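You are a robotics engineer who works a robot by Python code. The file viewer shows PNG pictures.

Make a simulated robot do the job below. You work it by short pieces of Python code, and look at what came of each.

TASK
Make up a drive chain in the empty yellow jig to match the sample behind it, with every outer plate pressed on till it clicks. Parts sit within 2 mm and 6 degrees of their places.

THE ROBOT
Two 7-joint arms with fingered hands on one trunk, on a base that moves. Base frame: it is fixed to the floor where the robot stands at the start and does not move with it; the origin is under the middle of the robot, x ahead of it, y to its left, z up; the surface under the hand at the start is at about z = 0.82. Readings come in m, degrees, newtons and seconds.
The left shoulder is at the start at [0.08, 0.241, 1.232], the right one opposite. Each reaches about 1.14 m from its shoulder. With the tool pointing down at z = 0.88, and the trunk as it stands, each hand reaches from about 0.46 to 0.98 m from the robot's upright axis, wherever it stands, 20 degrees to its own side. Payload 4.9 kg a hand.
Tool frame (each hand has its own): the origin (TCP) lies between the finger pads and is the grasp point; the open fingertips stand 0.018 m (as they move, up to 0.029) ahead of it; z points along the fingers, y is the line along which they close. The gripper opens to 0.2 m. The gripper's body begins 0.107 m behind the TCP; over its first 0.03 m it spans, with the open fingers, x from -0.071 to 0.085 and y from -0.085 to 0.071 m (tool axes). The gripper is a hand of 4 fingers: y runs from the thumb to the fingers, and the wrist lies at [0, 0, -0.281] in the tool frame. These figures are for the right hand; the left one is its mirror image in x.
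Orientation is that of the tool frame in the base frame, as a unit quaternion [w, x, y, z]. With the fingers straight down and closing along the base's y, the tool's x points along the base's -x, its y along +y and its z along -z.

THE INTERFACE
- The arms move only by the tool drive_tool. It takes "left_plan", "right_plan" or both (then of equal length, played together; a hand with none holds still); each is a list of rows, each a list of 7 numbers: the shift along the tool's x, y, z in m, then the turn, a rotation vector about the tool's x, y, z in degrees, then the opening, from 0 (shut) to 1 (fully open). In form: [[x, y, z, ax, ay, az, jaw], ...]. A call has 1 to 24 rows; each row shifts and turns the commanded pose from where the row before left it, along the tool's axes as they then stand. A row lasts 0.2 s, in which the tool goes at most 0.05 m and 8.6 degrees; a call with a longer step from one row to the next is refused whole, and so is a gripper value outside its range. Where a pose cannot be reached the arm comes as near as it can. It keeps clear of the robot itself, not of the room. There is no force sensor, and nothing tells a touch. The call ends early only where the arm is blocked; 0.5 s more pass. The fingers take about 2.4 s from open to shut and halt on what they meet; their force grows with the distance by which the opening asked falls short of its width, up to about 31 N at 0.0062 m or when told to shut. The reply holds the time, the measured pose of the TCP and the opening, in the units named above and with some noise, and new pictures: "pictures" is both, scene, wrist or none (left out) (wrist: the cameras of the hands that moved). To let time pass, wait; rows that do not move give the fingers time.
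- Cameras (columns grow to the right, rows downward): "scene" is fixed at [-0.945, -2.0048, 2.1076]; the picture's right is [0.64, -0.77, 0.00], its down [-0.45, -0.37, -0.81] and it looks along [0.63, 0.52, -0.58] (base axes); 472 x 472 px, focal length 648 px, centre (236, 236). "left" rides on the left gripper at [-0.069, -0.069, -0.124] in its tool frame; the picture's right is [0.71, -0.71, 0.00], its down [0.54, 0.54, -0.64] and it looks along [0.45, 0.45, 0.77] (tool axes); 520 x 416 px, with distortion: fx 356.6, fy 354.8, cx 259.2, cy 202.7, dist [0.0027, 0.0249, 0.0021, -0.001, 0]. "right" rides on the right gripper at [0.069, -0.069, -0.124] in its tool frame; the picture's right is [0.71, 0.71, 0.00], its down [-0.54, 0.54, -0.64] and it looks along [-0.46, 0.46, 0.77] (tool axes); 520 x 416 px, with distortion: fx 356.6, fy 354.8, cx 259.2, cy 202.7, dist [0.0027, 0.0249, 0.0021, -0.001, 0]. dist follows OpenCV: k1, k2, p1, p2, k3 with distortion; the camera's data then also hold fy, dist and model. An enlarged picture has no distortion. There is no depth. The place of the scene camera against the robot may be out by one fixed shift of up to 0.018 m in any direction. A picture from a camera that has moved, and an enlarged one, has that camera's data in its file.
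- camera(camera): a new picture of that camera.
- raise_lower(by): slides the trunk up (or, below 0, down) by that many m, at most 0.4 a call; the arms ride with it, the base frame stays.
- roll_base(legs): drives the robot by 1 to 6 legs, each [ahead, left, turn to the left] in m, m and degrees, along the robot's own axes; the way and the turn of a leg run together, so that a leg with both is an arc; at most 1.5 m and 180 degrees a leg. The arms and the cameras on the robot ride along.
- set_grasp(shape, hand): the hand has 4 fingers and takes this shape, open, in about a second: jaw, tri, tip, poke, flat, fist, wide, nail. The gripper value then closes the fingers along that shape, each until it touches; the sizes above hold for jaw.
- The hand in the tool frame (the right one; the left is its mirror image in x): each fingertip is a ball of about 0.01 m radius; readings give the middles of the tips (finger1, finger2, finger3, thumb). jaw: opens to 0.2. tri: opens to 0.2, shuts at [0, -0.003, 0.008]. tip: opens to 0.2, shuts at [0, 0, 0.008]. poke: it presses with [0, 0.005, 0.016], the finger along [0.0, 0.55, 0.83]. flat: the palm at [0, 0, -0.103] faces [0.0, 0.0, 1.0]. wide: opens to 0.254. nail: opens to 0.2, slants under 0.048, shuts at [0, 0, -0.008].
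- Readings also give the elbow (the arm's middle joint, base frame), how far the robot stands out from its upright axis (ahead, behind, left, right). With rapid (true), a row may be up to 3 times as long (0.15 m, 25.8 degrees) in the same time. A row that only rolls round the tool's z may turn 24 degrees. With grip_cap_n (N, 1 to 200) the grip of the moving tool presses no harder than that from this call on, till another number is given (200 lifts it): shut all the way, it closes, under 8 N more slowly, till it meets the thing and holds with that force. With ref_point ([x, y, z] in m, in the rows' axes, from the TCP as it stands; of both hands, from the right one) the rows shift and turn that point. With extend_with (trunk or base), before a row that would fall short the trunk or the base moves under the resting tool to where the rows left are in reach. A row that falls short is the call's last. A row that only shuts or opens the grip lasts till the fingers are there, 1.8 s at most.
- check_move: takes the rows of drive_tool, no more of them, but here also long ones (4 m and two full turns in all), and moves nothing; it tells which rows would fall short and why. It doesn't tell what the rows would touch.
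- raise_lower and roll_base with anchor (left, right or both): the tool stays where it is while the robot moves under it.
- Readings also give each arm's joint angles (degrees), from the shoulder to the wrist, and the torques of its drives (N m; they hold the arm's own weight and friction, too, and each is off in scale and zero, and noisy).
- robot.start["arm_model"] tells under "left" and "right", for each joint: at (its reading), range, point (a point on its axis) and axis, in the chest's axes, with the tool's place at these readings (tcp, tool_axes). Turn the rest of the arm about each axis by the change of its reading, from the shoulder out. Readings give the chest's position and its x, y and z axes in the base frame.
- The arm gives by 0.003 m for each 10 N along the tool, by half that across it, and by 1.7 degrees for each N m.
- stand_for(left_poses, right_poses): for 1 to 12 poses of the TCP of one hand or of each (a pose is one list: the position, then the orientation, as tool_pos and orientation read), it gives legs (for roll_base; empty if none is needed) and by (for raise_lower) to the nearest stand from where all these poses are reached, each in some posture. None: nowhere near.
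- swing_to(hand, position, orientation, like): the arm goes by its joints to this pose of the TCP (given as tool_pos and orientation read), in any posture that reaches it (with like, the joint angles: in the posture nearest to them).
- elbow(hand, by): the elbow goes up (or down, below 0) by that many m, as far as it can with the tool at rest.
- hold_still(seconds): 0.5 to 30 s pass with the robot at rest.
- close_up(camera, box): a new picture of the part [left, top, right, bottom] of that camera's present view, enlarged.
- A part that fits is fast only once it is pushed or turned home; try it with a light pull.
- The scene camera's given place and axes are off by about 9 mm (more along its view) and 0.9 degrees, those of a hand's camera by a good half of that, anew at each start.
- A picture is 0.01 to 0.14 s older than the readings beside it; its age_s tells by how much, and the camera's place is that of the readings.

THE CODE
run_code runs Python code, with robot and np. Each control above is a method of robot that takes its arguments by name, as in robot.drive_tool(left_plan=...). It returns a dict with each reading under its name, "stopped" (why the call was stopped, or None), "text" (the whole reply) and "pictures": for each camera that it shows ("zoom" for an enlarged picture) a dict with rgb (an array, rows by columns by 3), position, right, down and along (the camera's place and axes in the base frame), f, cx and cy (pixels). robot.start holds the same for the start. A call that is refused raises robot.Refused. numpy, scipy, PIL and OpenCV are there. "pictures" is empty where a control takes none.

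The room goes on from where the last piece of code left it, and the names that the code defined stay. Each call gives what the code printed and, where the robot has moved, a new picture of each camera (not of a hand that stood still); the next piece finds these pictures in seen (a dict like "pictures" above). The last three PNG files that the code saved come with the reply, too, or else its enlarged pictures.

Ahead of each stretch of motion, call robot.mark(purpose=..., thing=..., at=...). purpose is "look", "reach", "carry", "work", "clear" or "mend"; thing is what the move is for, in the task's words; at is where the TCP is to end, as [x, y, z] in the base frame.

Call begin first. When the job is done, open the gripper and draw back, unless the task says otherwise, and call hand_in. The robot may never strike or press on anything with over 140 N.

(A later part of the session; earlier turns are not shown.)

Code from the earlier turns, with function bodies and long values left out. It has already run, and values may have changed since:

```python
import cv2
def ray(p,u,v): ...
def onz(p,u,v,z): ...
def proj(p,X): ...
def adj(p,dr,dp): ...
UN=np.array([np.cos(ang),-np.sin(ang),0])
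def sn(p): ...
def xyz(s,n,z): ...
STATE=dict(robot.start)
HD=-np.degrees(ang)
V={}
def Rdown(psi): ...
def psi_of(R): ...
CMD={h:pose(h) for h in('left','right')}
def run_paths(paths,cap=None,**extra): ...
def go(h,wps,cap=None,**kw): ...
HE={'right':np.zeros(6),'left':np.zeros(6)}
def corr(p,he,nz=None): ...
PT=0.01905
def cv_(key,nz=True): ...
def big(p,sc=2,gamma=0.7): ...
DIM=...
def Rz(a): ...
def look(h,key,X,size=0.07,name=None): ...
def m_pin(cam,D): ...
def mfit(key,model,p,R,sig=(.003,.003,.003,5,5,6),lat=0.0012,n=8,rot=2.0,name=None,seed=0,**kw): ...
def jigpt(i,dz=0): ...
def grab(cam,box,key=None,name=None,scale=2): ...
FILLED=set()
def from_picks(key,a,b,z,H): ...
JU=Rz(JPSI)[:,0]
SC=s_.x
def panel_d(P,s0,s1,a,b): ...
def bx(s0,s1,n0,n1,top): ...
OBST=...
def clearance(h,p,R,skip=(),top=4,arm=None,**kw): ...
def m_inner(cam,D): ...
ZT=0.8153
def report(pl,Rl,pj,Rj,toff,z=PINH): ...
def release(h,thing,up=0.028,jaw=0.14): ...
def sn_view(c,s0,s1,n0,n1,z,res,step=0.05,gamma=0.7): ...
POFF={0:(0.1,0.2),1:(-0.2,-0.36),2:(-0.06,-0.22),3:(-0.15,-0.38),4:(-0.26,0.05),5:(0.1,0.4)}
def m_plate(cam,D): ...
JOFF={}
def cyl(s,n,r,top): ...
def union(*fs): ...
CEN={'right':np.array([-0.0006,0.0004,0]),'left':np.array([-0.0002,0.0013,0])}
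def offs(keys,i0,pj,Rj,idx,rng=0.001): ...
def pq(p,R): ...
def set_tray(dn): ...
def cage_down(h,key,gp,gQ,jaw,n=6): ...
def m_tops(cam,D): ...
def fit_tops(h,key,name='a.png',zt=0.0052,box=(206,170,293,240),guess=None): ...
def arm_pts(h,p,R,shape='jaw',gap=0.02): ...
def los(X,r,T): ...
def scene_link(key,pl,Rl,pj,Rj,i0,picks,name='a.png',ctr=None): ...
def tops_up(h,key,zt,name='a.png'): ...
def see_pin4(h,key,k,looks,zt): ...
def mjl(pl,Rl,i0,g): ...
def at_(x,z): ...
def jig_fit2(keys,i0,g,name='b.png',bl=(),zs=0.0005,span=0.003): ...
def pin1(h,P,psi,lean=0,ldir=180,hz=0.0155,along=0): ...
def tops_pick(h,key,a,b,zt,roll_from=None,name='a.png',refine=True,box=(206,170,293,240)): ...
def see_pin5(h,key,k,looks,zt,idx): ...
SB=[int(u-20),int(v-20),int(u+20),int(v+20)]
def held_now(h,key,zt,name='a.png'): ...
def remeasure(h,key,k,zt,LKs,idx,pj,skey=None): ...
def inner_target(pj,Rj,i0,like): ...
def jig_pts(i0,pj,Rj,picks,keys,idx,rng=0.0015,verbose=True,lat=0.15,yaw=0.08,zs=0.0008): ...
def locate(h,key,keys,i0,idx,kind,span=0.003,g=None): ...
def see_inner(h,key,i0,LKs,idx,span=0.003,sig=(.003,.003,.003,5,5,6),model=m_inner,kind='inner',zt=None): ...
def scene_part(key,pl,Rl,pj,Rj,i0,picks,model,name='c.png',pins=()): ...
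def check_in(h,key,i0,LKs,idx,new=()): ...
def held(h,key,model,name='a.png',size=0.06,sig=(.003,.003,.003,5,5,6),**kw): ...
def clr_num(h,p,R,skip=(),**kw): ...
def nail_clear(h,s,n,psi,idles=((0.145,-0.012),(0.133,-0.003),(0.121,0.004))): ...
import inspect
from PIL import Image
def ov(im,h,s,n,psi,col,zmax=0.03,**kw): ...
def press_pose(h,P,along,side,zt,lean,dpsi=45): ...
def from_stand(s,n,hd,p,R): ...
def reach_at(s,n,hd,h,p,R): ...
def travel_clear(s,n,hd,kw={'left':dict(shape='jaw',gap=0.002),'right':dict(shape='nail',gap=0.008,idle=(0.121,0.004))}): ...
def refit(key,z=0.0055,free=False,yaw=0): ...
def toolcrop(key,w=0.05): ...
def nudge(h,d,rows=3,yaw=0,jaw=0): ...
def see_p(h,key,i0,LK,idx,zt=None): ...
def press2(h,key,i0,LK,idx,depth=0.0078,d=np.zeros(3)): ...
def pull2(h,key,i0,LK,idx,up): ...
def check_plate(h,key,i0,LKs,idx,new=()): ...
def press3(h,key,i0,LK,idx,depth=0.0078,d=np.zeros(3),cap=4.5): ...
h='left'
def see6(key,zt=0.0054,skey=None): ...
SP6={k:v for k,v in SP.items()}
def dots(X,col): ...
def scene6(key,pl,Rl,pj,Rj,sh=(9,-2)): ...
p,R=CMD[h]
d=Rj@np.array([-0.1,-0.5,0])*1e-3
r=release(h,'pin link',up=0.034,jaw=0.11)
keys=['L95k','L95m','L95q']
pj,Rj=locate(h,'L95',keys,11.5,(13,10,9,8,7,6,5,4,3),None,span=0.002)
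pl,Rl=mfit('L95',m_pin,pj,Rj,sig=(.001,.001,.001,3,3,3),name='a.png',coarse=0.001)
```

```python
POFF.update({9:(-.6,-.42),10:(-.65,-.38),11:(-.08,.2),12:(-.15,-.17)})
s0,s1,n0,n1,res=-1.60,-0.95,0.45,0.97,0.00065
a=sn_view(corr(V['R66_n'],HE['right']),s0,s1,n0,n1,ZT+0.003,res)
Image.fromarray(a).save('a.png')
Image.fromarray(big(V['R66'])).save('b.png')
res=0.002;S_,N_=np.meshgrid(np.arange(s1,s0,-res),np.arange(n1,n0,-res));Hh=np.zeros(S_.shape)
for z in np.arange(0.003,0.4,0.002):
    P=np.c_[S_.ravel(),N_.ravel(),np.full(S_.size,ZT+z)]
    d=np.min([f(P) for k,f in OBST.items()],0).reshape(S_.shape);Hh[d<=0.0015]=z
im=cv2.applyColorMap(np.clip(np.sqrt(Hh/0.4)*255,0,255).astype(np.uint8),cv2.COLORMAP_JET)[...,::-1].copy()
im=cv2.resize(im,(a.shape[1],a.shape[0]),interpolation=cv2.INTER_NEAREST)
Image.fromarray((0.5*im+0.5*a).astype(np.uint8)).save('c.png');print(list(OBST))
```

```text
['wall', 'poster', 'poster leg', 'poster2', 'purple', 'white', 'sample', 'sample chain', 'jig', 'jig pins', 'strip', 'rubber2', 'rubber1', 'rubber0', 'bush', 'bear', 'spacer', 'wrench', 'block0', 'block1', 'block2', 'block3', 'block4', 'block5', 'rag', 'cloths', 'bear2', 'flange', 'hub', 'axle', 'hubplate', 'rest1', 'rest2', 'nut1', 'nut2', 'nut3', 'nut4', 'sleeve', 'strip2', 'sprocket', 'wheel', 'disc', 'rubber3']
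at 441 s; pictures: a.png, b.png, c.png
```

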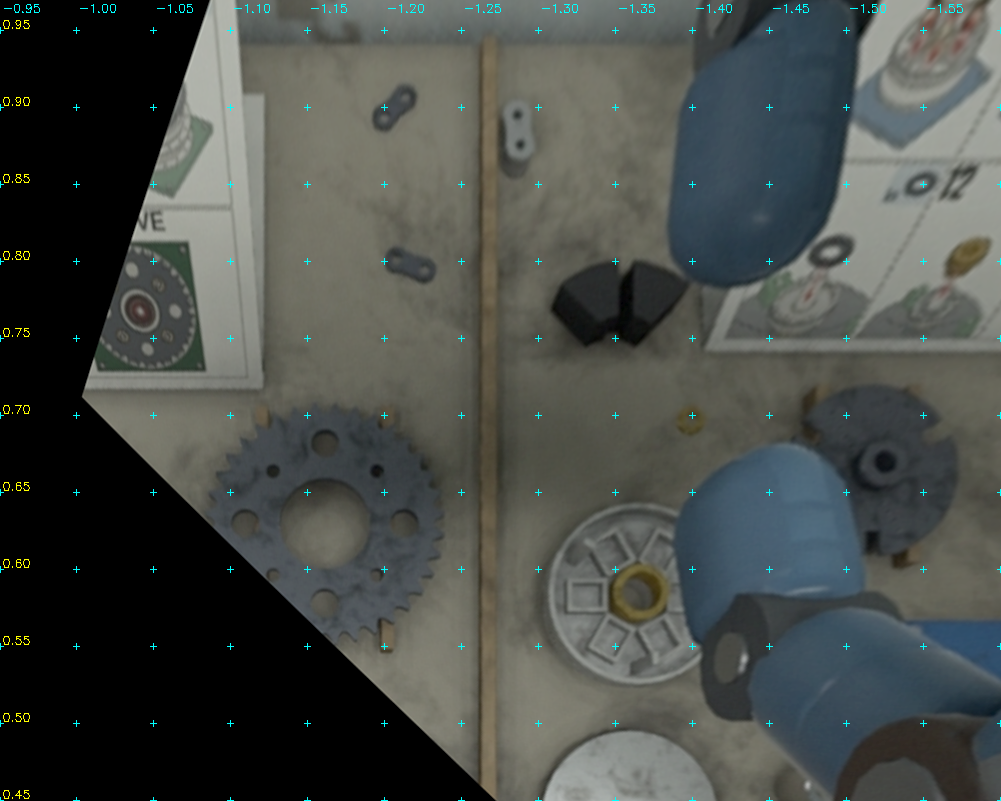

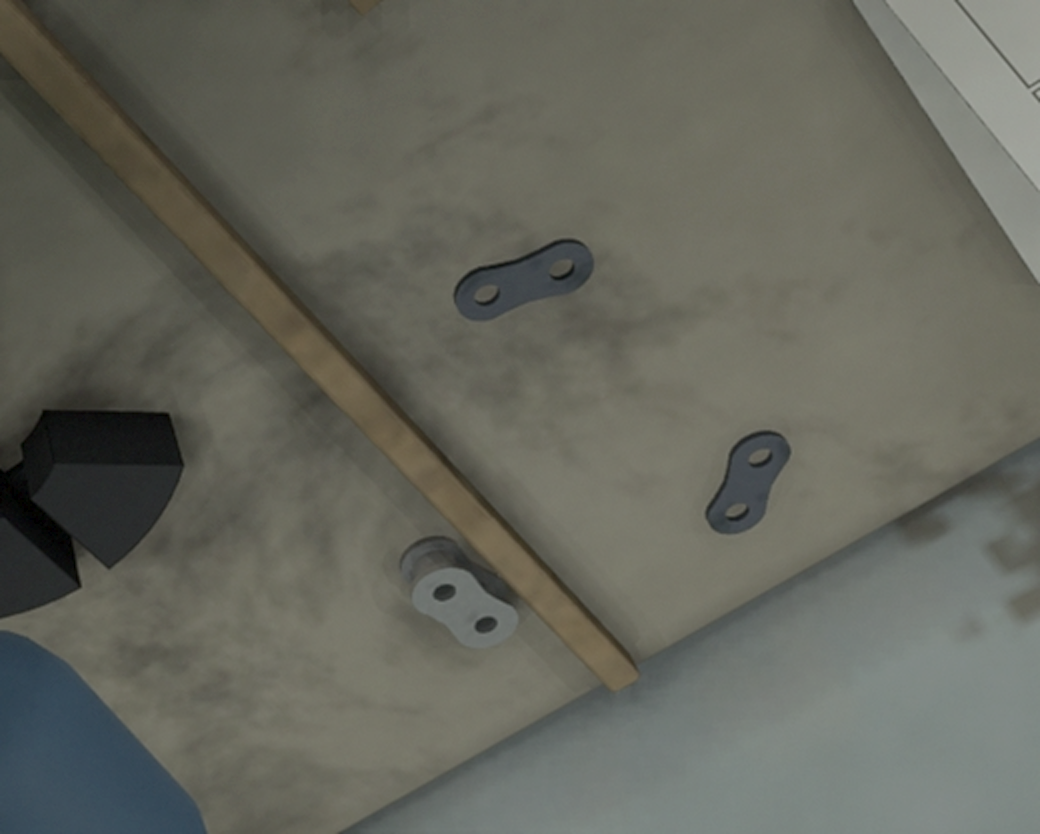

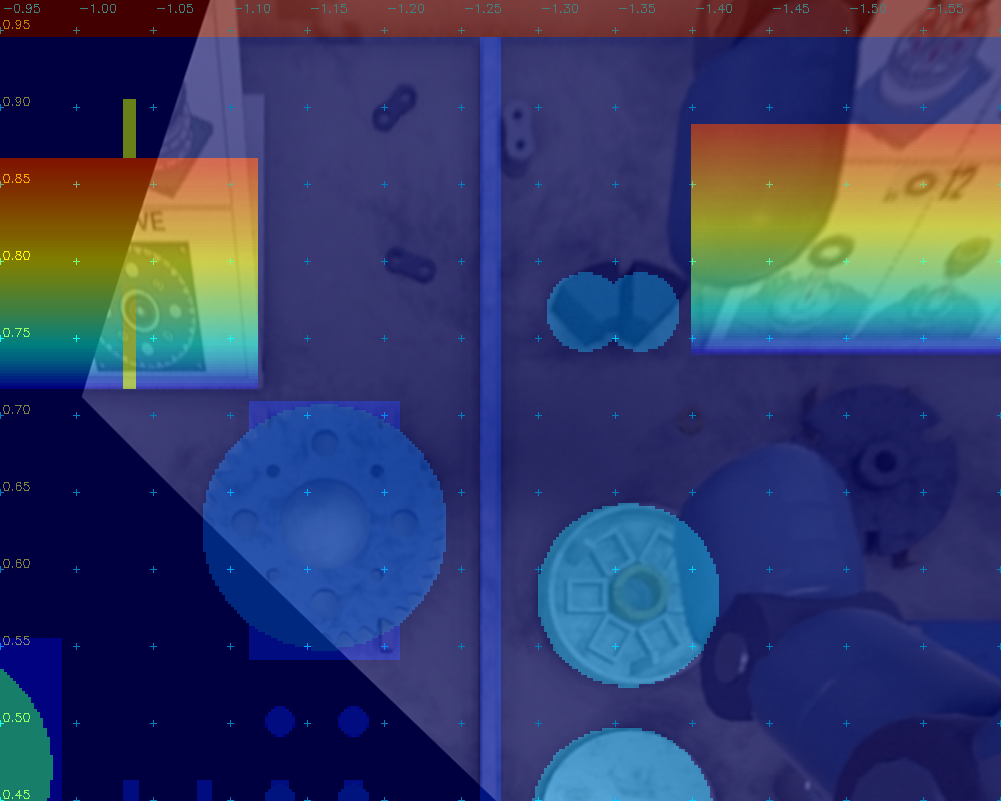

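```python
OBST['variator']=cyl(-1.515,0.66,0.056,0.045) if False else None
OBST.pop('variator')
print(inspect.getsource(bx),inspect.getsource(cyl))
res_=[]
for s in np.arange(-1.245,-1.16,0.01):
    for n in np.arange(0.73,0.90,0.01):
        for psi in np.arange(-18,162,6):
            cl,k=nail_clear('right',s,n,psi,idles=((0.145,-0.012),(0.134,-0.004)))
            if cl>0.003: res_.append((round(cl*1e3,1),k,round(float(s),3),round(float(n),3),int(psi)))
res_.sort(reverse=True)
for ps in sorted(set(x[4] for x in res_)): print([x for x in res_ if x[4]==ps][:3],len([x for x in res_ if x[4]==ps]))
```

```text
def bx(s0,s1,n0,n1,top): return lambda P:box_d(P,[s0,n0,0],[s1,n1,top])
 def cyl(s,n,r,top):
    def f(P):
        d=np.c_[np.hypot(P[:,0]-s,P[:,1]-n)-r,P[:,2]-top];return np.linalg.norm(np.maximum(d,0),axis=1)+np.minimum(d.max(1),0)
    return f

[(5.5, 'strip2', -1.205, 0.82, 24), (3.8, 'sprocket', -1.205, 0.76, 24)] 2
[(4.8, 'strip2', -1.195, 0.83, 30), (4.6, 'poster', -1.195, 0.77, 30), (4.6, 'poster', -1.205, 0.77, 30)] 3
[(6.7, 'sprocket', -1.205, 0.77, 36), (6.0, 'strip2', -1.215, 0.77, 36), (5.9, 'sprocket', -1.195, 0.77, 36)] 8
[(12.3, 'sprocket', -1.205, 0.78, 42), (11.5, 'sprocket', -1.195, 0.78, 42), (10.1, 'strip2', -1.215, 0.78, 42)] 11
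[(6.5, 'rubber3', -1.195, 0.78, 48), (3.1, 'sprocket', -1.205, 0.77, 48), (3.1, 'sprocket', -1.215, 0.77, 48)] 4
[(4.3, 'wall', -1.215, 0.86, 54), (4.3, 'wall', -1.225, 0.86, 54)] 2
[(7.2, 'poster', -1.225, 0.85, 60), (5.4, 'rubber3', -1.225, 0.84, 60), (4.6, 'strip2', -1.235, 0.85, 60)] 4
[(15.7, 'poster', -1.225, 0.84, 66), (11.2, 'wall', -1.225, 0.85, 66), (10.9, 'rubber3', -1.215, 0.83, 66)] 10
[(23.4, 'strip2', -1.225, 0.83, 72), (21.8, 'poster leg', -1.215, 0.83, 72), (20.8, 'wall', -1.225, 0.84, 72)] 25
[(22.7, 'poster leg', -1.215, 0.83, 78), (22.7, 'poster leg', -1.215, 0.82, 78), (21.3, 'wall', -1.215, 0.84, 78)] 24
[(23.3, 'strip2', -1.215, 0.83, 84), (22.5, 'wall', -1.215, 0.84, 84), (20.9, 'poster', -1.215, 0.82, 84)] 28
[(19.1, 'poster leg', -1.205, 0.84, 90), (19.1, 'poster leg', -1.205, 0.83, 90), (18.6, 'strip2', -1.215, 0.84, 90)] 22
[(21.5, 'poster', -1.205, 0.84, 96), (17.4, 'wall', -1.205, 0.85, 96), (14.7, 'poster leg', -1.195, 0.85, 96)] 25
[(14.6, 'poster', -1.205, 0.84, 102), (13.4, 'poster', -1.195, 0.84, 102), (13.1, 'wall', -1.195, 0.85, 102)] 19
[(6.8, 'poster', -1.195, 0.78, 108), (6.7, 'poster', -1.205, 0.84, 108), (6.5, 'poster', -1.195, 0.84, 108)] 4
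at 441 s; pictures: none, as the robot has not moved
```

```python
O5=mfit('R66',m_plate,*from_picks('R66',(487,293),(562,268),ZT,0.0024),sig=(.003,.003,.001,0,0,6),coarse=0.002)
O6=mfit('R66',m_plate,*from_picks('R66',(737,511),(760,456),ZT,0.0024),sig=(.003,.003,.001,0,0,6),coarse=0.002)
I4=mfit('R66',m_inner,*from_picks('R66',(444,592),(485,625),ZT,0.0144),sig=(.003,.003,.001,0,0,6),coarse=0.002,name='a.png')
cc=cv_('R66')
for uv in [(30,55),(300,355),(610,688)]: print('strip edge',np.round(sn(onz(cc,uv[0]/2,uv[1]/2,ZT+0.010)),4))
q=sn(O5[0])
for psi in range(24,84,4):
    gp,gQ=xyz(q[0],q[1],ZT+0.0052),Rdown(psi);print(psi,clearance('right',gp,gQ,gap=0.026,shape='nail',idle=(0.145,-0.012)),'|',clearance('right',gp,gQ,gap=0.008,shape='nail',idle=(0.134,-0.004)))
```

```text
pitch 0.01902427880029995
score 0.93 fit ['R66'] sn [-1.2168  0.7994  0.8148] psi 51.52 tilt [0. 0.] inl 148/153 sd [0.62 0.32 0.89 0.39] {}
pitch 0.0193451050381692
score 0.93 fit ['R66'] sn [-1.2064  0.9028  0.8143] psi 116.26 tilt [0. 0.] inl 151/154 sd [1.02 0.46 1.11 0.42] {}
pitch 0.019169627254585566
score 0.78 fit ['R66'] sn [-1.2845  0.8775  0.8124] psi -12.44 tilt [0. 0.] inl 178/190 sd [0.72 0.5  0.89 0.5 ] {}
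strip edge [-1.2663  0.6567  0.8253]
strip edge [-1.2691  0.7719  0.8253]
strip edge [-1.2708  0.9364  0.8253]
24 poster -5 strip2 -2 table 0 wall 30 | table -6 poster -5 strip2 4 rubber3 28
28 poster -12 strip2 -0 table 0 rubber3 26 | poster -12 table -6 strip2 5 rubber3 20
32 poster -18 table 0 strip2 2 rubber3 18 | poster -18 table -6 strip2 7 rubber3 12
36 poster -12 table 0 strip2 4 rubber3 11 | poster -12 table -6 rubber3 5 strip2 9
40 poster -6 table 0 rubber3 4 strip2 7 | table -6 poster -6 rubber3 -3 strip2 11
44 rubber3 -3 table 0 poster 1 strip2 10 | rubber3 -11 table -6 poster 1 strip2 14
48 rubber3 -9 table 0 poster 7 strip2 13 | rubber3 -17 table -6 poster 7 strip2 16
52 rubber3 -14 table 0 poster 13 strip2 16 | rubber3 -20 table -6 poster 13 strip2 19
56 rubber3 -22 table 0 strip2 19 poster 20 | rubber3 -24 table -6 poster 20 strip2 21
60 rubber3 -22 table 0 strip2 22 sprocket 24 | rubber3 -22 table -6 strip2 24 poster 26
64 rubber3 -22 table 0 sprocket 23 poster leg 25 | rubber3 -19 table -6 strip2 27 poster 30
68 rubber3 -15 table 0 sprocket 24 poster 24 | rubber3 -14 table -6 poster 26 strip2 29
72 rubber3 -5 table 0 poster 19 poster leg 24 | table -6 rubber3 -5 poster 21 sprocket 31
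76 table 0 rubber3 5 poster 14 poster leg 24 | table -6 rubber3 2 poster 17 strip2 29
80 table 0 poster 9 rubber3 15 strip2 25 | table -6 rubber3 10 poster 13 strip2 26
at 441 s; pictures: a.png
```

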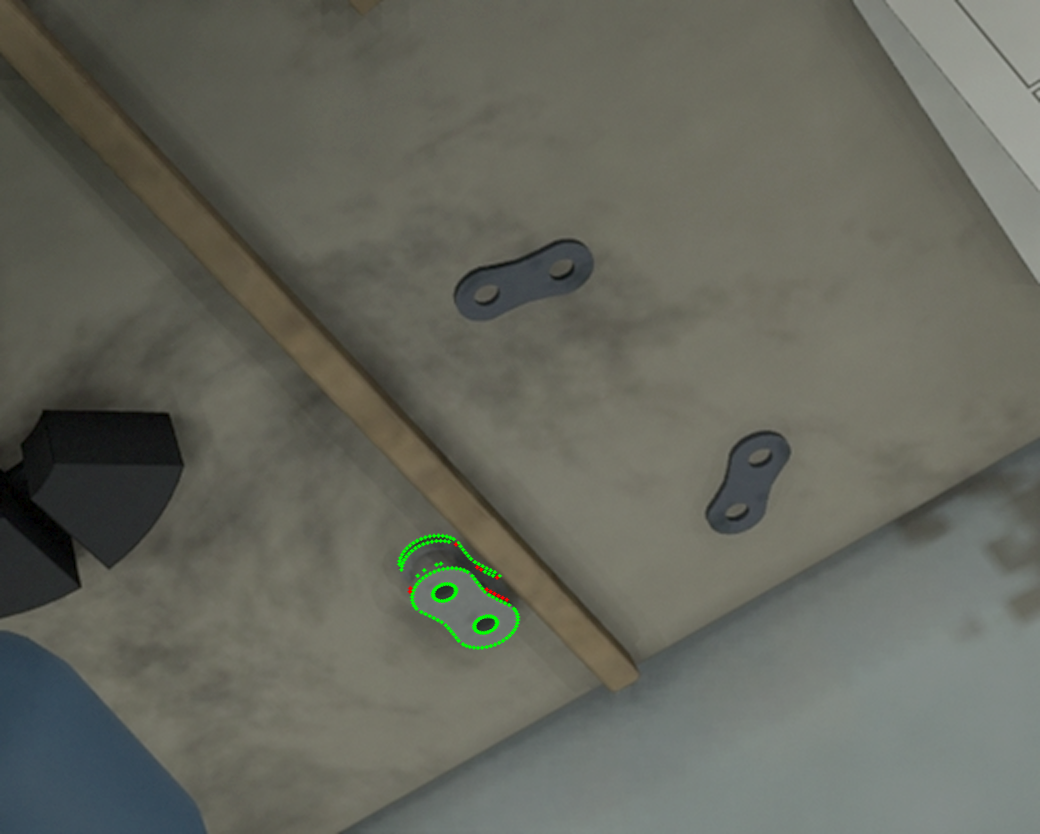

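```python
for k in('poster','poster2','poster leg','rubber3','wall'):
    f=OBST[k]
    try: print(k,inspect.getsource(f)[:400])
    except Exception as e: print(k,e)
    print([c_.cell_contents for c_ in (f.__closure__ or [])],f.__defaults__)
print([k for k in V if k.endswith('_n')][-30:])
```

```text
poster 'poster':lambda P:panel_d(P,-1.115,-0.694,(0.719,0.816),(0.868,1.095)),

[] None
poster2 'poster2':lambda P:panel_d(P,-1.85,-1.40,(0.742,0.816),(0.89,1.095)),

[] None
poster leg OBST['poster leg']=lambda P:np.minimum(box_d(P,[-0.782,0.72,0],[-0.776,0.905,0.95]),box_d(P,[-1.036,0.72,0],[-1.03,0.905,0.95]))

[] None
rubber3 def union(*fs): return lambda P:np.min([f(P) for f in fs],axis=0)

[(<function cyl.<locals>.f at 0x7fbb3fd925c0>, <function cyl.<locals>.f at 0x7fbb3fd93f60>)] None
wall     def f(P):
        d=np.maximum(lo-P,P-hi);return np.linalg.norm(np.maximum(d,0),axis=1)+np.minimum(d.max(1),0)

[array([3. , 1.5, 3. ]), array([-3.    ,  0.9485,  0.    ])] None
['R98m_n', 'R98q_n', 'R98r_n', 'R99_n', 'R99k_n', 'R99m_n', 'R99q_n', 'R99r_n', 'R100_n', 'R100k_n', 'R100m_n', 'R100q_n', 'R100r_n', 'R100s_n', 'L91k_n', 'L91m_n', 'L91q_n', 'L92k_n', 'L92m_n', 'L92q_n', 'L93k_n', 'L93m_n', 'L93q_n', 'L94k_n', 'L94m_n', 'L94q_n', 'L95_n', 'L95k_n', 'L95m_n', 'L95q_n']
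at 441 s; pictures: none, as the robot has not moved
```

```python
def seg(im,c,A,B,sc,col):
    X=np.array([xyz(*(np.array(A)*(1-u)+np.array(B)*u)) for u in np.linspace(0,1,40)]);ok=(X-c['position'])@c['along']>0.05
    for u,v in proj(c,X[ok]):
        if abs(u)<900 and abs(v)<900: cv2.circle(im,(int(u*sc),int(v*sc)),1,col,-1)
def posters(im,c,sc):
    for sa,sb,(n0_,z0_),(n1_,z1_) in[(-1.115,-0.694,(0.719,0.816),(0.868,1.095)),(-1.85,-1.40,(0.742,0.816),(0.89,1.095))]:
        for A,B in[((sa,n0_,z0_),(sa,n1_,z1_)),((sb,n0_,z0_),(sb,n1_,z1_)),((sa,n0_,z0_),(sb,n0_,z0_)),((sa,n1_,z1_),(sb,n1_,z1_))]: seg(im,c,A,B,sc,(255,0,255))
    seg(im,c,(-1.036,0.72,0.816),(-1.036,0.905,0.816),sc,(0,255,255));seg(im,c,(-1.036,0.905,0.816),(-1.036,0.80,0.97),sc,(0,255,255))
    seg(im,c,(-1.6,0.9485,0.816),(-0.9,0.9485,0.816),sc,(0,255,0))
    for s_ in(-1.263,-1.273): seg(im,c,(s_,0.37,0.8253),(s_,0.94,0.8253),sc,(255,255,0))
ims=[]
for k,hh in(('R66_n','right'),('R75_n','right'),('L82_n','left'),('R67_n','right')):
    c=corr(V[k],HE[hh]);im=cv2.resize(V[k]['rgb'],None,fx=1.5,fy=1.5,interpolation=cv2.INTER_CUBIC);im=np.ascontiguousarray((255*(im/255.)**0.6).astype(np.uint8));posters(im,c,1.5);ims.append(im)
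Image.fromarray(np.vstack([np.hstack(ims[:2]),np.hstack(ims[2:])])).save('a.png')
z=robot.close_up(camera='scene',box=[240,130,472,362])['pictures']['zoom'];c=adj(z,SC[:3],SC[3:6]);im=cv2.resize(z['rgb'],None,fx=2.5,fy=2.5,interpolation=cv2.INTER_CUBIC);posters(im,c,2.5);Image.fromarray(im).save('b.png')
```

```text
at 441 s; pictures: a.png, b.png
```

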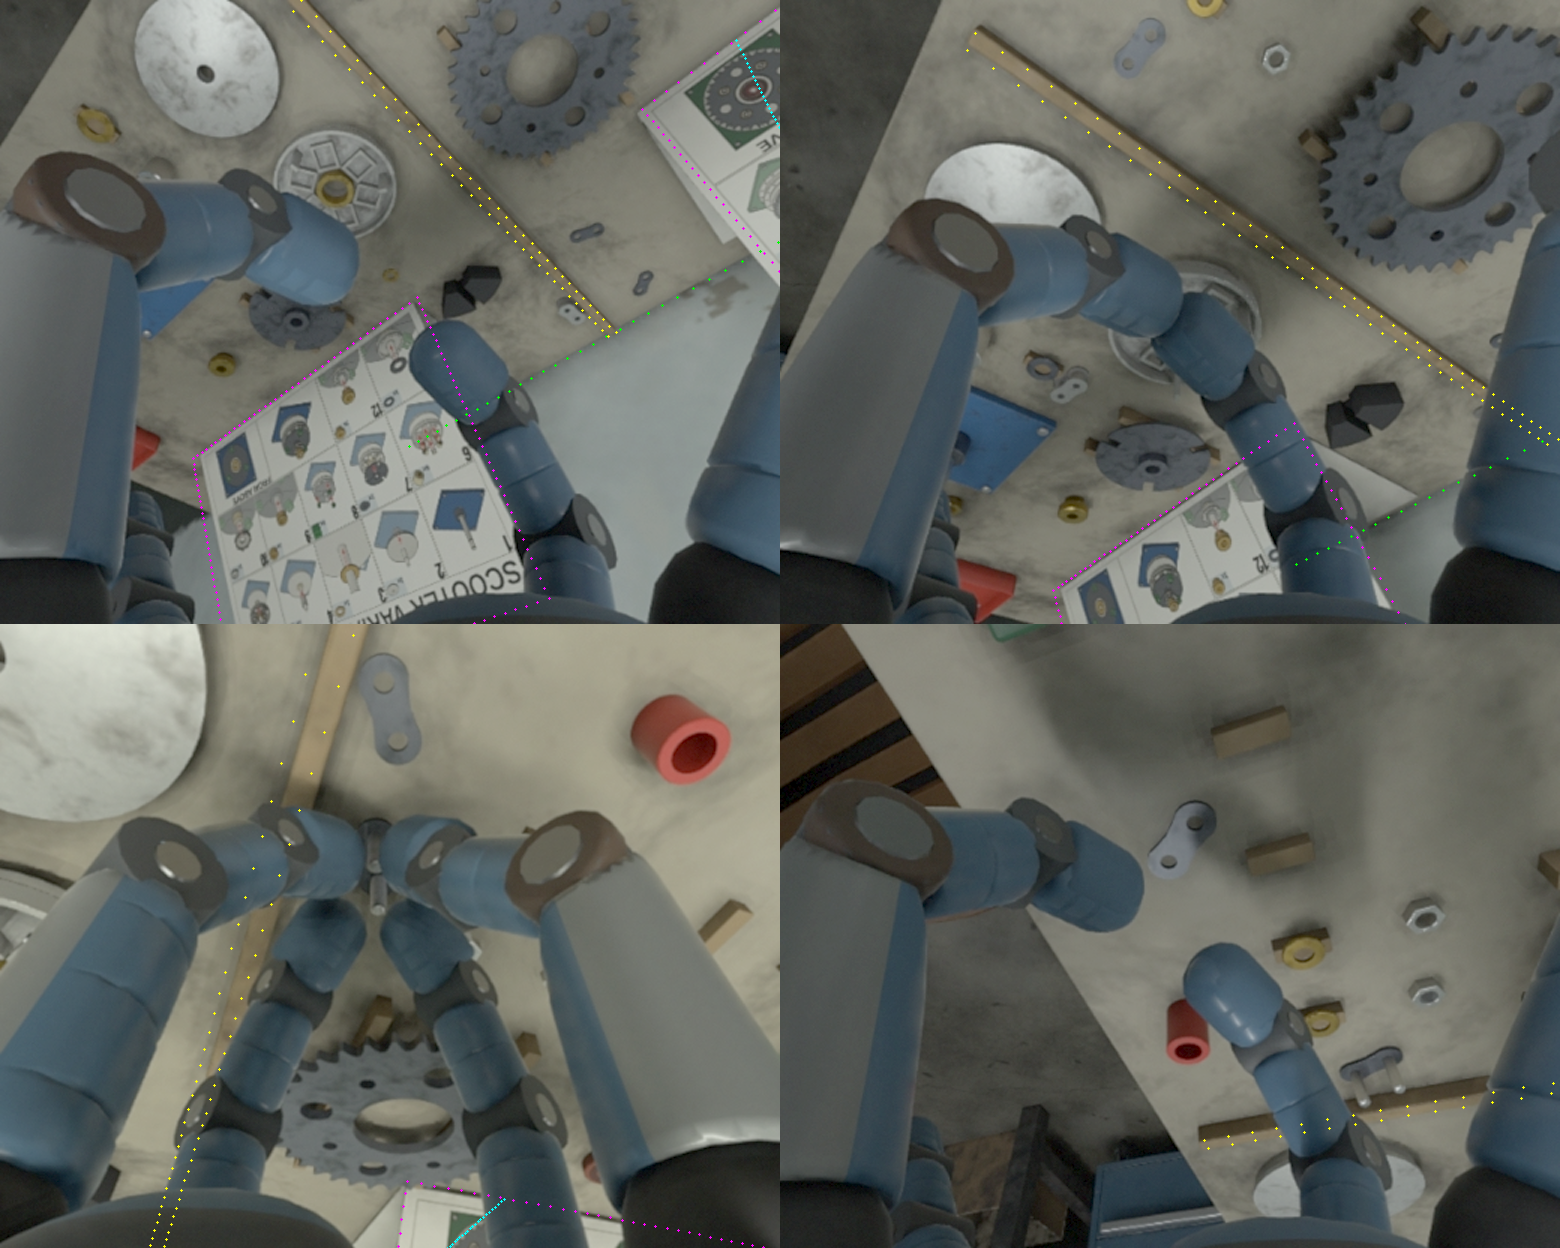

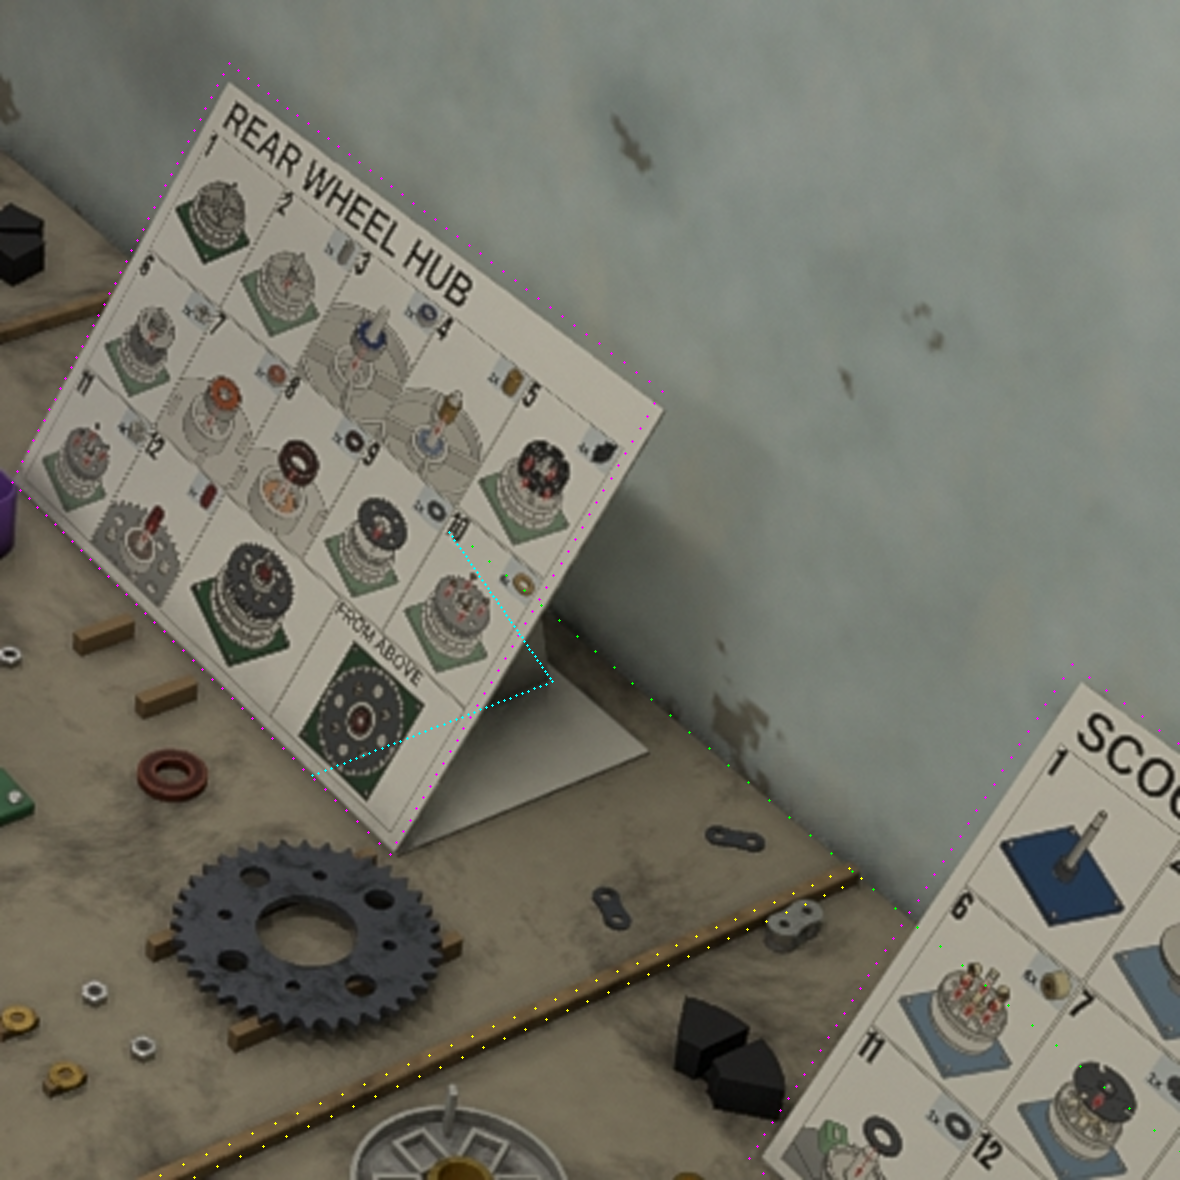

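```python
OBST['poster']=lambda P:panel_d(P,-1.122,-0.694,(0.719,0.816),(0.868,1.095))
OBST['poster2']=lambda P:panel_d(P,-1.85,-1.406,(0.742,0.816),(0.89,1.095))
OBST['strip2']=bx(-1.272,-1.261,0.365,0.941,ZT+0.010)
grab('scene',[305,345,425,465],'S96','a.png')
s0,s1,n0,n1,res=-1.62,-1.33,0.40,0.74,0.00045
a=sn_view(corr(V['R75_n'],HE['right']),s0,s1,n0,n1,ZT+0.001,res);b=sn_view(corr(V['R71_n'],HE['right']),s0,s1,n0,n1,ZT+0.001,res)
Image.fromarray(np.hstack([a,b])).save('b.png')
```

```text
at 441 s; pictures: a.png, b.png
```

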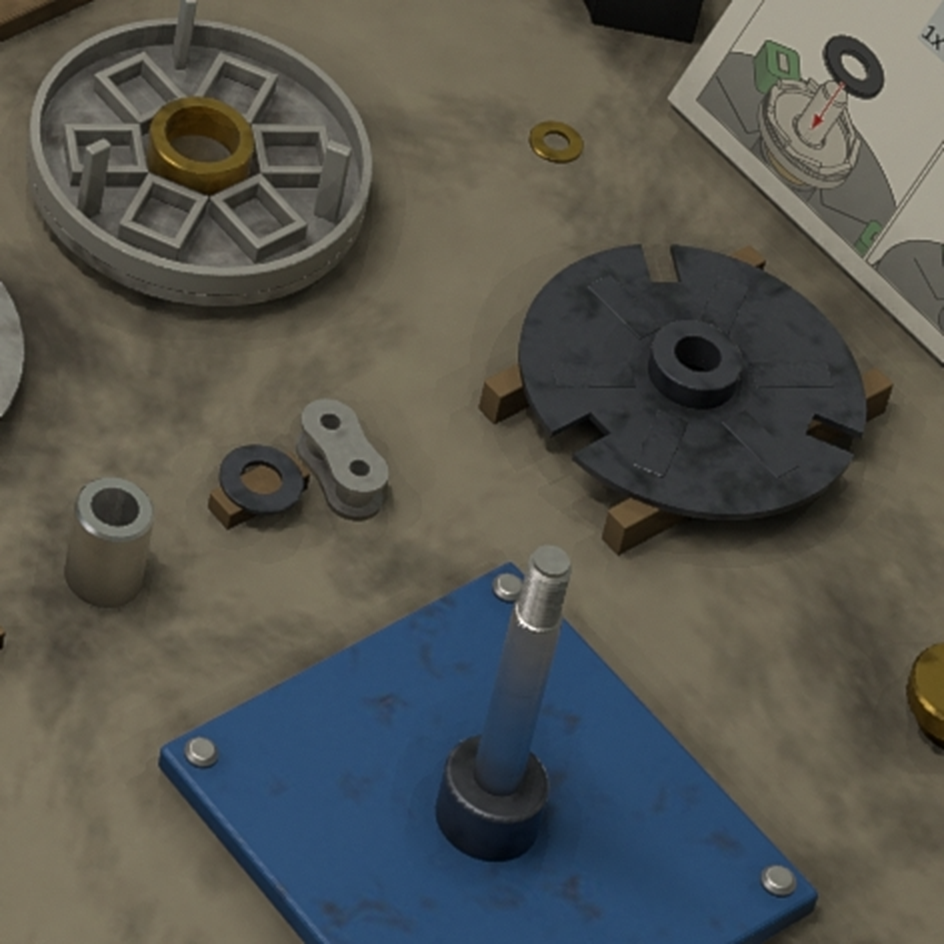

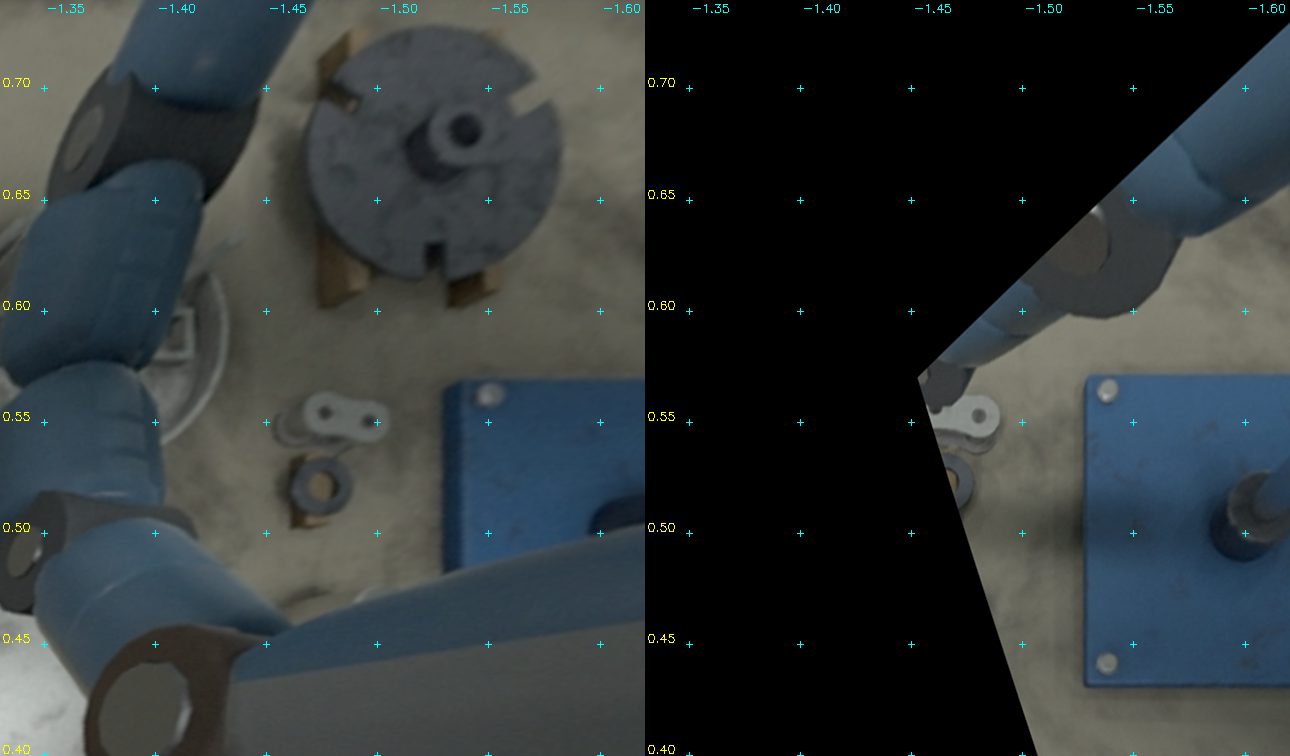

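```python
def gam(k,f=1.5,g=0.45): return np.ascontiguousarray((255*(cv2.resize(V[k]['rgb'],None,fx=f,fy=f,interpolation=cv2.INTER_CUBIC)/255.)**g).astype(np.uint8))
ims=[]
for k in('R71_n','R66_n','R75_n','R76_n'):
    im=gam(k);c=corr(V[k],HE['right'])
    for s_ in(-1.8,-2.0,-2.2,-2.4,-2.6):
        seg(im,c,(s_,-0.4,0),(s_,0.95,0),1.5,(0,255,255) if s_!=-2.2 else (255,0,0))
    seg(im,c,(-1.8,0.348,ZT),(-1.8,0.94,ZT),1.5,(255,255,0));ims.append(im)
Image.fromarray(np.vstack([np.hstack(ims[:2]),np.hstack(ims[2:])])).save('a.png')
print([ (j['range']) for j in (robot.start['arm_model']['left']['joints'] if 'joints' in robot.start['arm_model']['left'] else [])], str(robot.start['arm_model']['left'])[:900])
```

```text
[] {'at': [-49.46, 83.71, 65.15, 113.21, -93.87, -115.24, 26.81], 'range': [[-107.0, 107.0], [-66.0, 124.0], [-147.0, 147.0], [2.0, 147.0], [-164.0, 164.0], [-115.0, 115.0], [-172.0, 172.0]], 'point': [[0.0741, 0.2438, 0.1103], [0.0746, 0.2436, 0.0], [0.1613, 0.1422, -0.0141], [0.3934, -0.0713, -0.0297], [0.4832, 0.0158, 0.0296], [0.5969, 0.2428, 0.1495], [0.5974, 0.2426, 0.0795]], 'axis': [[-0.0044, 0.0021, 1.0], [-0.7599, -0.65, -0.0019], [-0.6466, 0.7556, 0.1051], [-0.2586, -0.3468, 0.9016], [-0.4048, -0.8085, -0.4271], [0.8925, -0.451, 0.0078], [-0.0073, 0.0029, 1.0]], 'slides': [False, False, False, False, False, False, False], 'tcp': [0.5989, 0.242, -0.1312], 'tool_axes': [[-1.0, 0.0, -0.0073], [0.0, 1.0, -0.0029], [0.0073, -0.0029, -1.0]]}
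at 441 s; pictures: a.png
```

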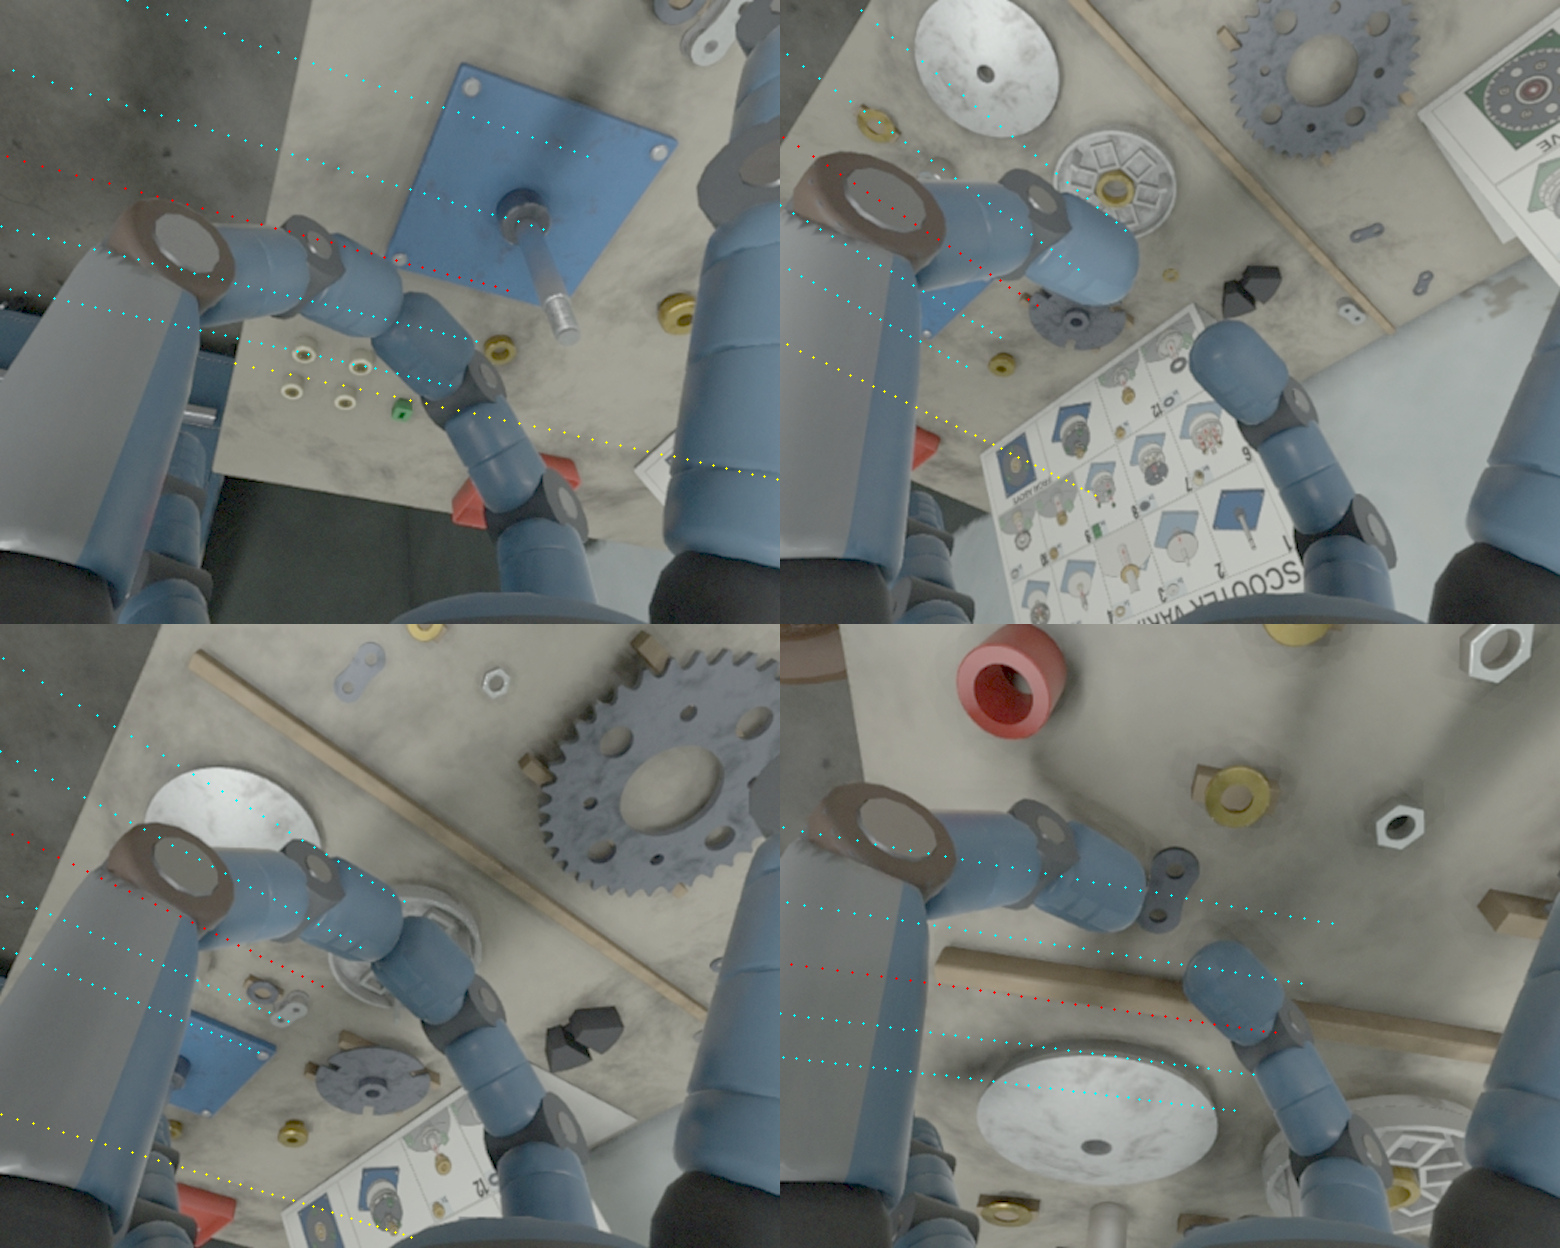

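```python
cs=adj(V['S96'],SC[:3],SC[3:6]);k_=V['S96']['rgb'].shape[0]/944
def sp(u,v,z): return sn(onz(cs,u*k_,v*k_,ZT+z))
def height(base,u,v):
    zs=np.arange(0,0.2,0.0005);d=[np.linalg.norm(sp(u,v,z)[:2]-base[:2]) for z in zs];return zs[np.argmin(d)],round(min(d),4)
print('I5 holes',sp(330,421,0.0144),sp(359,467,0.0144))
print('blue corner',sp(510,563,0.008),sp(161,750,0.008))
b=sp(104,568,0);print('spacer',b,height(b,115,508))
b=sp(492,812,0.008);print('axle',b,height(b,550,561))
b=sp(228,524,0);print('rest',b,height(b,229,512));print('washer',sp(263,478,0.008),sp(221,478,0.008),sp(305,478,0.008))
b=sp(497,420,0);print('vrest',b,height(b,498,397));print('variator',sp(694,380,0.014),height(sp(694,380,0.014),697,353),sp(520,380,0.014))
for z in(0.02,0.025,0.03): print('wheel rim',z,sp(201,147,z),sp(373,165,z))
for top,bot in[((98,147),(92,212)),((338,148),(328,218)),((188,0),(182,66))]:
    b=sp(*bot,0.012);print('post',b,height(b,*top))
```

```text
I5 holes [-1.46149894  0.55056018  0.8297    ] [-1.48019109  0.54703542  0.8297    ]
blue corner [-1.52877065  0.56849932  0.8233    ] [-1.5292037   0.43225388  0.8233    ]
spacer [-1.46328411  0.46189761  0.8153    ] (np.float64(0.029), np.float64(0.0001))
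axle [-1.59518727  0.50451518  0.8233    ] (np.float64(0.124), np.float64(0.002))
rest [-1.46913051  0.5060247   0.8153    ] (np.float64(0.0055), np.float64(0.0005))
washer [-1.46499558  0.52190931  0.8233    ] [-1.45844017  0.51034849  0.8233    ] [-1.47155592  0.53347883  0.8233    ]
vrest [-1.47956504  0.60699122  0.8153    ] (np.float64(0.0105), np.float64(0.0014))
variator [-1.50625185  0.66350265  0.8293    ] (np.float64(0.0265), np.float64(0.0013)) [-1.4785576   0.61453735  0.8293    ]
wheel rim 0.02 [-1.35382827  0.58200241  0.8353    ] [-1.38828764  0.62724512  0.8353    ]
wheel rim 0.025 [-1.3571116   0.57866189  0.8403    ] [-1.3914357  0.623727   0.8403   ]
wheel rim 0.03 [-1.36039494  0.57532138  0.8453    ] [-1.39458376  0.62020888  0.8453    ]
post [-1.35339016  0.53819924  0.8273    ] (np.float64(0.043000000000000003), np.float64(0.0015))
post [-1.39393805  0.60496835  0.8273    ] (np.float64(0.0455), np.float64(0.0014))
post [-1.31637408  0.60425805  0.8273    ] (np.float64(0.043500000000000004), np.float64(0.0018))
at 441 s; pictures: none, as the robot has not moved
```

```python
OBST.update({'washer':union(cyl(-1.466,0.519,0.0135,ZT+0.008),bx(-1.472,-1.461,0.503,0.535,ZT+0.006)),'spacer2':cyl(-1.464,0.459,0.012,ZT+0.03),'axle2':cyl(-1.596,0.501,0.012,ZT+0.126),
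 'blue':bx(-1.665,-1.529,0.43,0.567,ZT+0.009),'variator':union(cyl(-1.509,0.66,0.057,ZT+0.017),cyl(-1.509,0.66,0.014,ZT+0.03),bx(-1.485,-1.474,0.602,0.72,ZT+0.011),bx(-1.543,-1.532,0.602,0.72,ZT+0.011)),
 'wheel':union(cyl(-1.357,0.581,0.058,ZT+0.027),*[cyl(s,n,0.006,ZT+0.048) for s,n in[(-1.354,0.536),(-1.395,0.603),(-1.317,0.602)]]),'cabinet':bx(-2.8,-1.92,0.33,1.0,2.0),'washer2':cyl(-1.398,0.696,0.009,ZT+0.003)})
I5=(xyz(-1.4715,0.546,ZT),Rz(61+180))
for dz in(0.0228,0.033):
  for jaw in(0.18,0.146):
    for dn in(0,0.018,0.025):
        Q=Rdown(61+180+45);p=I5[0]+UN*dn-Q@(CEN['left']+[0,0,dz]);print(dz,jaw,dn,clearance('left',p,Q,gap=jaw*0.2,shape='jaw',top=5))
ST2=(-1.25,0.01,HD)
print(reach_at(*ST2,'left',xyz(-1.4715,0.546,0.85),Rdown(-74)),reach_at(*ST2,'right',xyz(-1.73,0.42,1.02),Rdown(170)),reach_at(*ST2,'right',xyz(-1.217,0.80,0.82),Rdown(217)))
```

```text
0.0228 0.18 0 washer -4 table -1 wheel 19 blue 20 variator 23
0.0228 0.18 0.018 table -1 washer 5 variator 7 wheel 18 blue 24
0.0228 0.18 0.025 table -1 variator 1 washer 9 wheel 15 blue 28
0.0228 0.146 0 washer -5 table -1 wheel 21 blue 22 variator 25
0.0228 0.146 0.018 table -1 washer 5 variator 9 wheel 19 blue 26
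0.0228 0.146 0.025 table -1 variator 3 washer 10 wheel 17 blue 29
0.033 0.18 0 washer 3 table 9 wheel 23 blue 25 variator 26
0.033 0.18 0.018 table 9 washer 10 variator 11 wheel 22 blue 27
0.033 0.18 0.025 variator 5 table 9 washer 13 wheel 19 blue 30
0.033 0.146 0 washer 3 table 9 wheel 25 blue 27 variator 28
0.033 0.146 0.018 table 9 washer 10 variator 13 wheel 23 blue 29
0.033 0.146 0.025 variator 7 table 9 washer 14 wheel 21 blue 32
(array([ -1.,  81., -94.,  92.,  80., -87., -52.]), np.float64(0.0037)) (array([ 98.,  91., -80., 134.,  97., -96., -62.]), np.float64(0.0108)) (array([  9.,  84., -99.,  64.,  88., -79., -91.]), np.float64(0.0224))
at 441 s; pictures: none, as the robot has not moved
```

```python
h='left';robot.mark(purpose='reach',thing='inner link',at=list(I5[0]+[0,0,0.03]))
go('left',[(xyz(-0.135,0.54,1.03),Rdown(-68),0.18)])
travel_clear(*ST2,kw={'left':dict(shape='jaw',gap=0.036),'right':dict(shape='nail',gap=0.026)})
```

```text
left t 442.6 sn [-0.1348  0.5397  1.028 ] err mm [-0.2  0.3 -2. ] deg [ 0.13  0.19 -0.08] gap 0.0369 j [33.5, 92.5, -80.8, 121.9, 97.0, -96.4, -56.3]
left axle 59 hub 119 purple 139 jig pins 157
right cabinet -20 axle 42 axle2 56 hub 110
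at 443 s; pictures: scene, left
```

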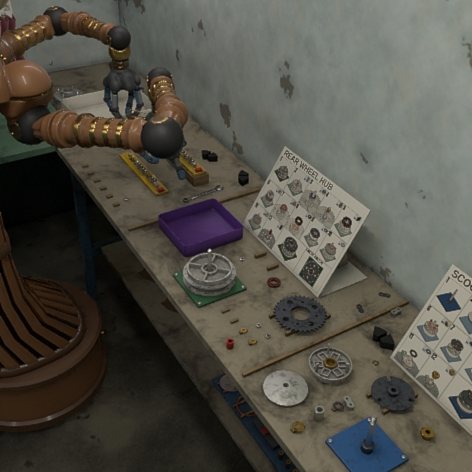

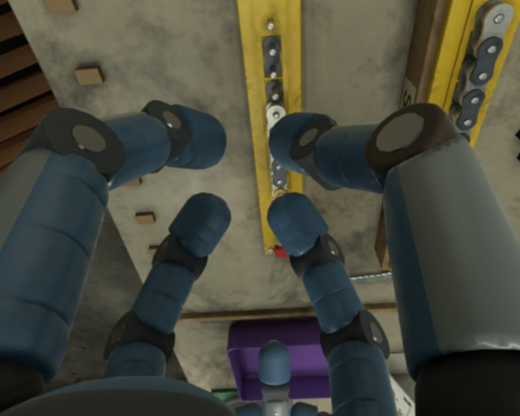

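```python
def on_n(c,u,v,n):
    o,d=ray(c,u,v);t=(n-o@UN)/(d@UN);return sn(o+d*t)
c=corr(V['R71_n'],HE['right'])
for uv in[(393,362),(398,368),(150,318),(137,395),(275,345),(275,395)]:
    print(uv,'wall',np.round(on_n(c,*uv,0.9485),2),'floor',np.round(sn(onz(c,*uv,0)),2),'bench h',np.round(sn(onz(c,*uv,ZT)),2))
c2=corr(V['R66_n'],HE['right'])
for uv in[(135,343),(118,335),(125,365)]: print(uv,'wall',np.round(on_n(c2,*uv,0.9485),2),'floor',np.round(sn(onz(c2,*uv,0)),2),'bench h',np.round(sn(onz(c2,*uv,ZT)),2))
print(sn(np.array(STATE['right_elbow'])))
a=gam('R71_n',3,0.35)[800:1248,:];b=gam('R66_n',3,0.35)[800:1248,:]
Image.fromarray(np.vstack([a,b])).save('a.png')
```

```text
(393, 362) wall [-2.17  0.95  0.7 ] floor [-3.36  1.91  0.  ] bench h [-1.98  0.79  0.82]
(398, 368) wall [-2.16  0.95  0.72] floor [-3.42  1.99  0.  ] bench h [-1.99  0.81  0.82]
(150, 318) wall [63.37  0.95 40.09] floor [-3.33  0.35  0.  ] bench h [-1.97  0.36  0.82]
(137, 395) wall [-69.55   0.95 -25.23] floor [-4.36  0.39  0.  ] bench h [-2.25  0.37  0.82]
(275, 345) wall [-2.97  0.95  0.25] floor [-3.39  1.11  0.  ] bench h [-1.99  0.57  0.82]
(275, 395) wall [-2.99  0.95  0.46] floor [-4.06  1.36  0.  ] bench h [-2.17  0.64  0.82]
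(135, 343) wall [-2.19  0.95  0.7 ] floor [-3.41  1.56  0.  ] bench h [-1.98  0.85  0.82]
(118, 335) wall [-2.33  0.95  0.61] floor [-3.4   1.42  0.  ] bench h [-1.98  0.79  0.82]
(125, 365) wall [-2.21  0.95  0.76] floor [-3.74  1.69  0.  ] bench h [-2.1   0.89  0.82]
[-0.83788893  0.35753907  1.3071    ]
at 443 s; pictures: a.png
```

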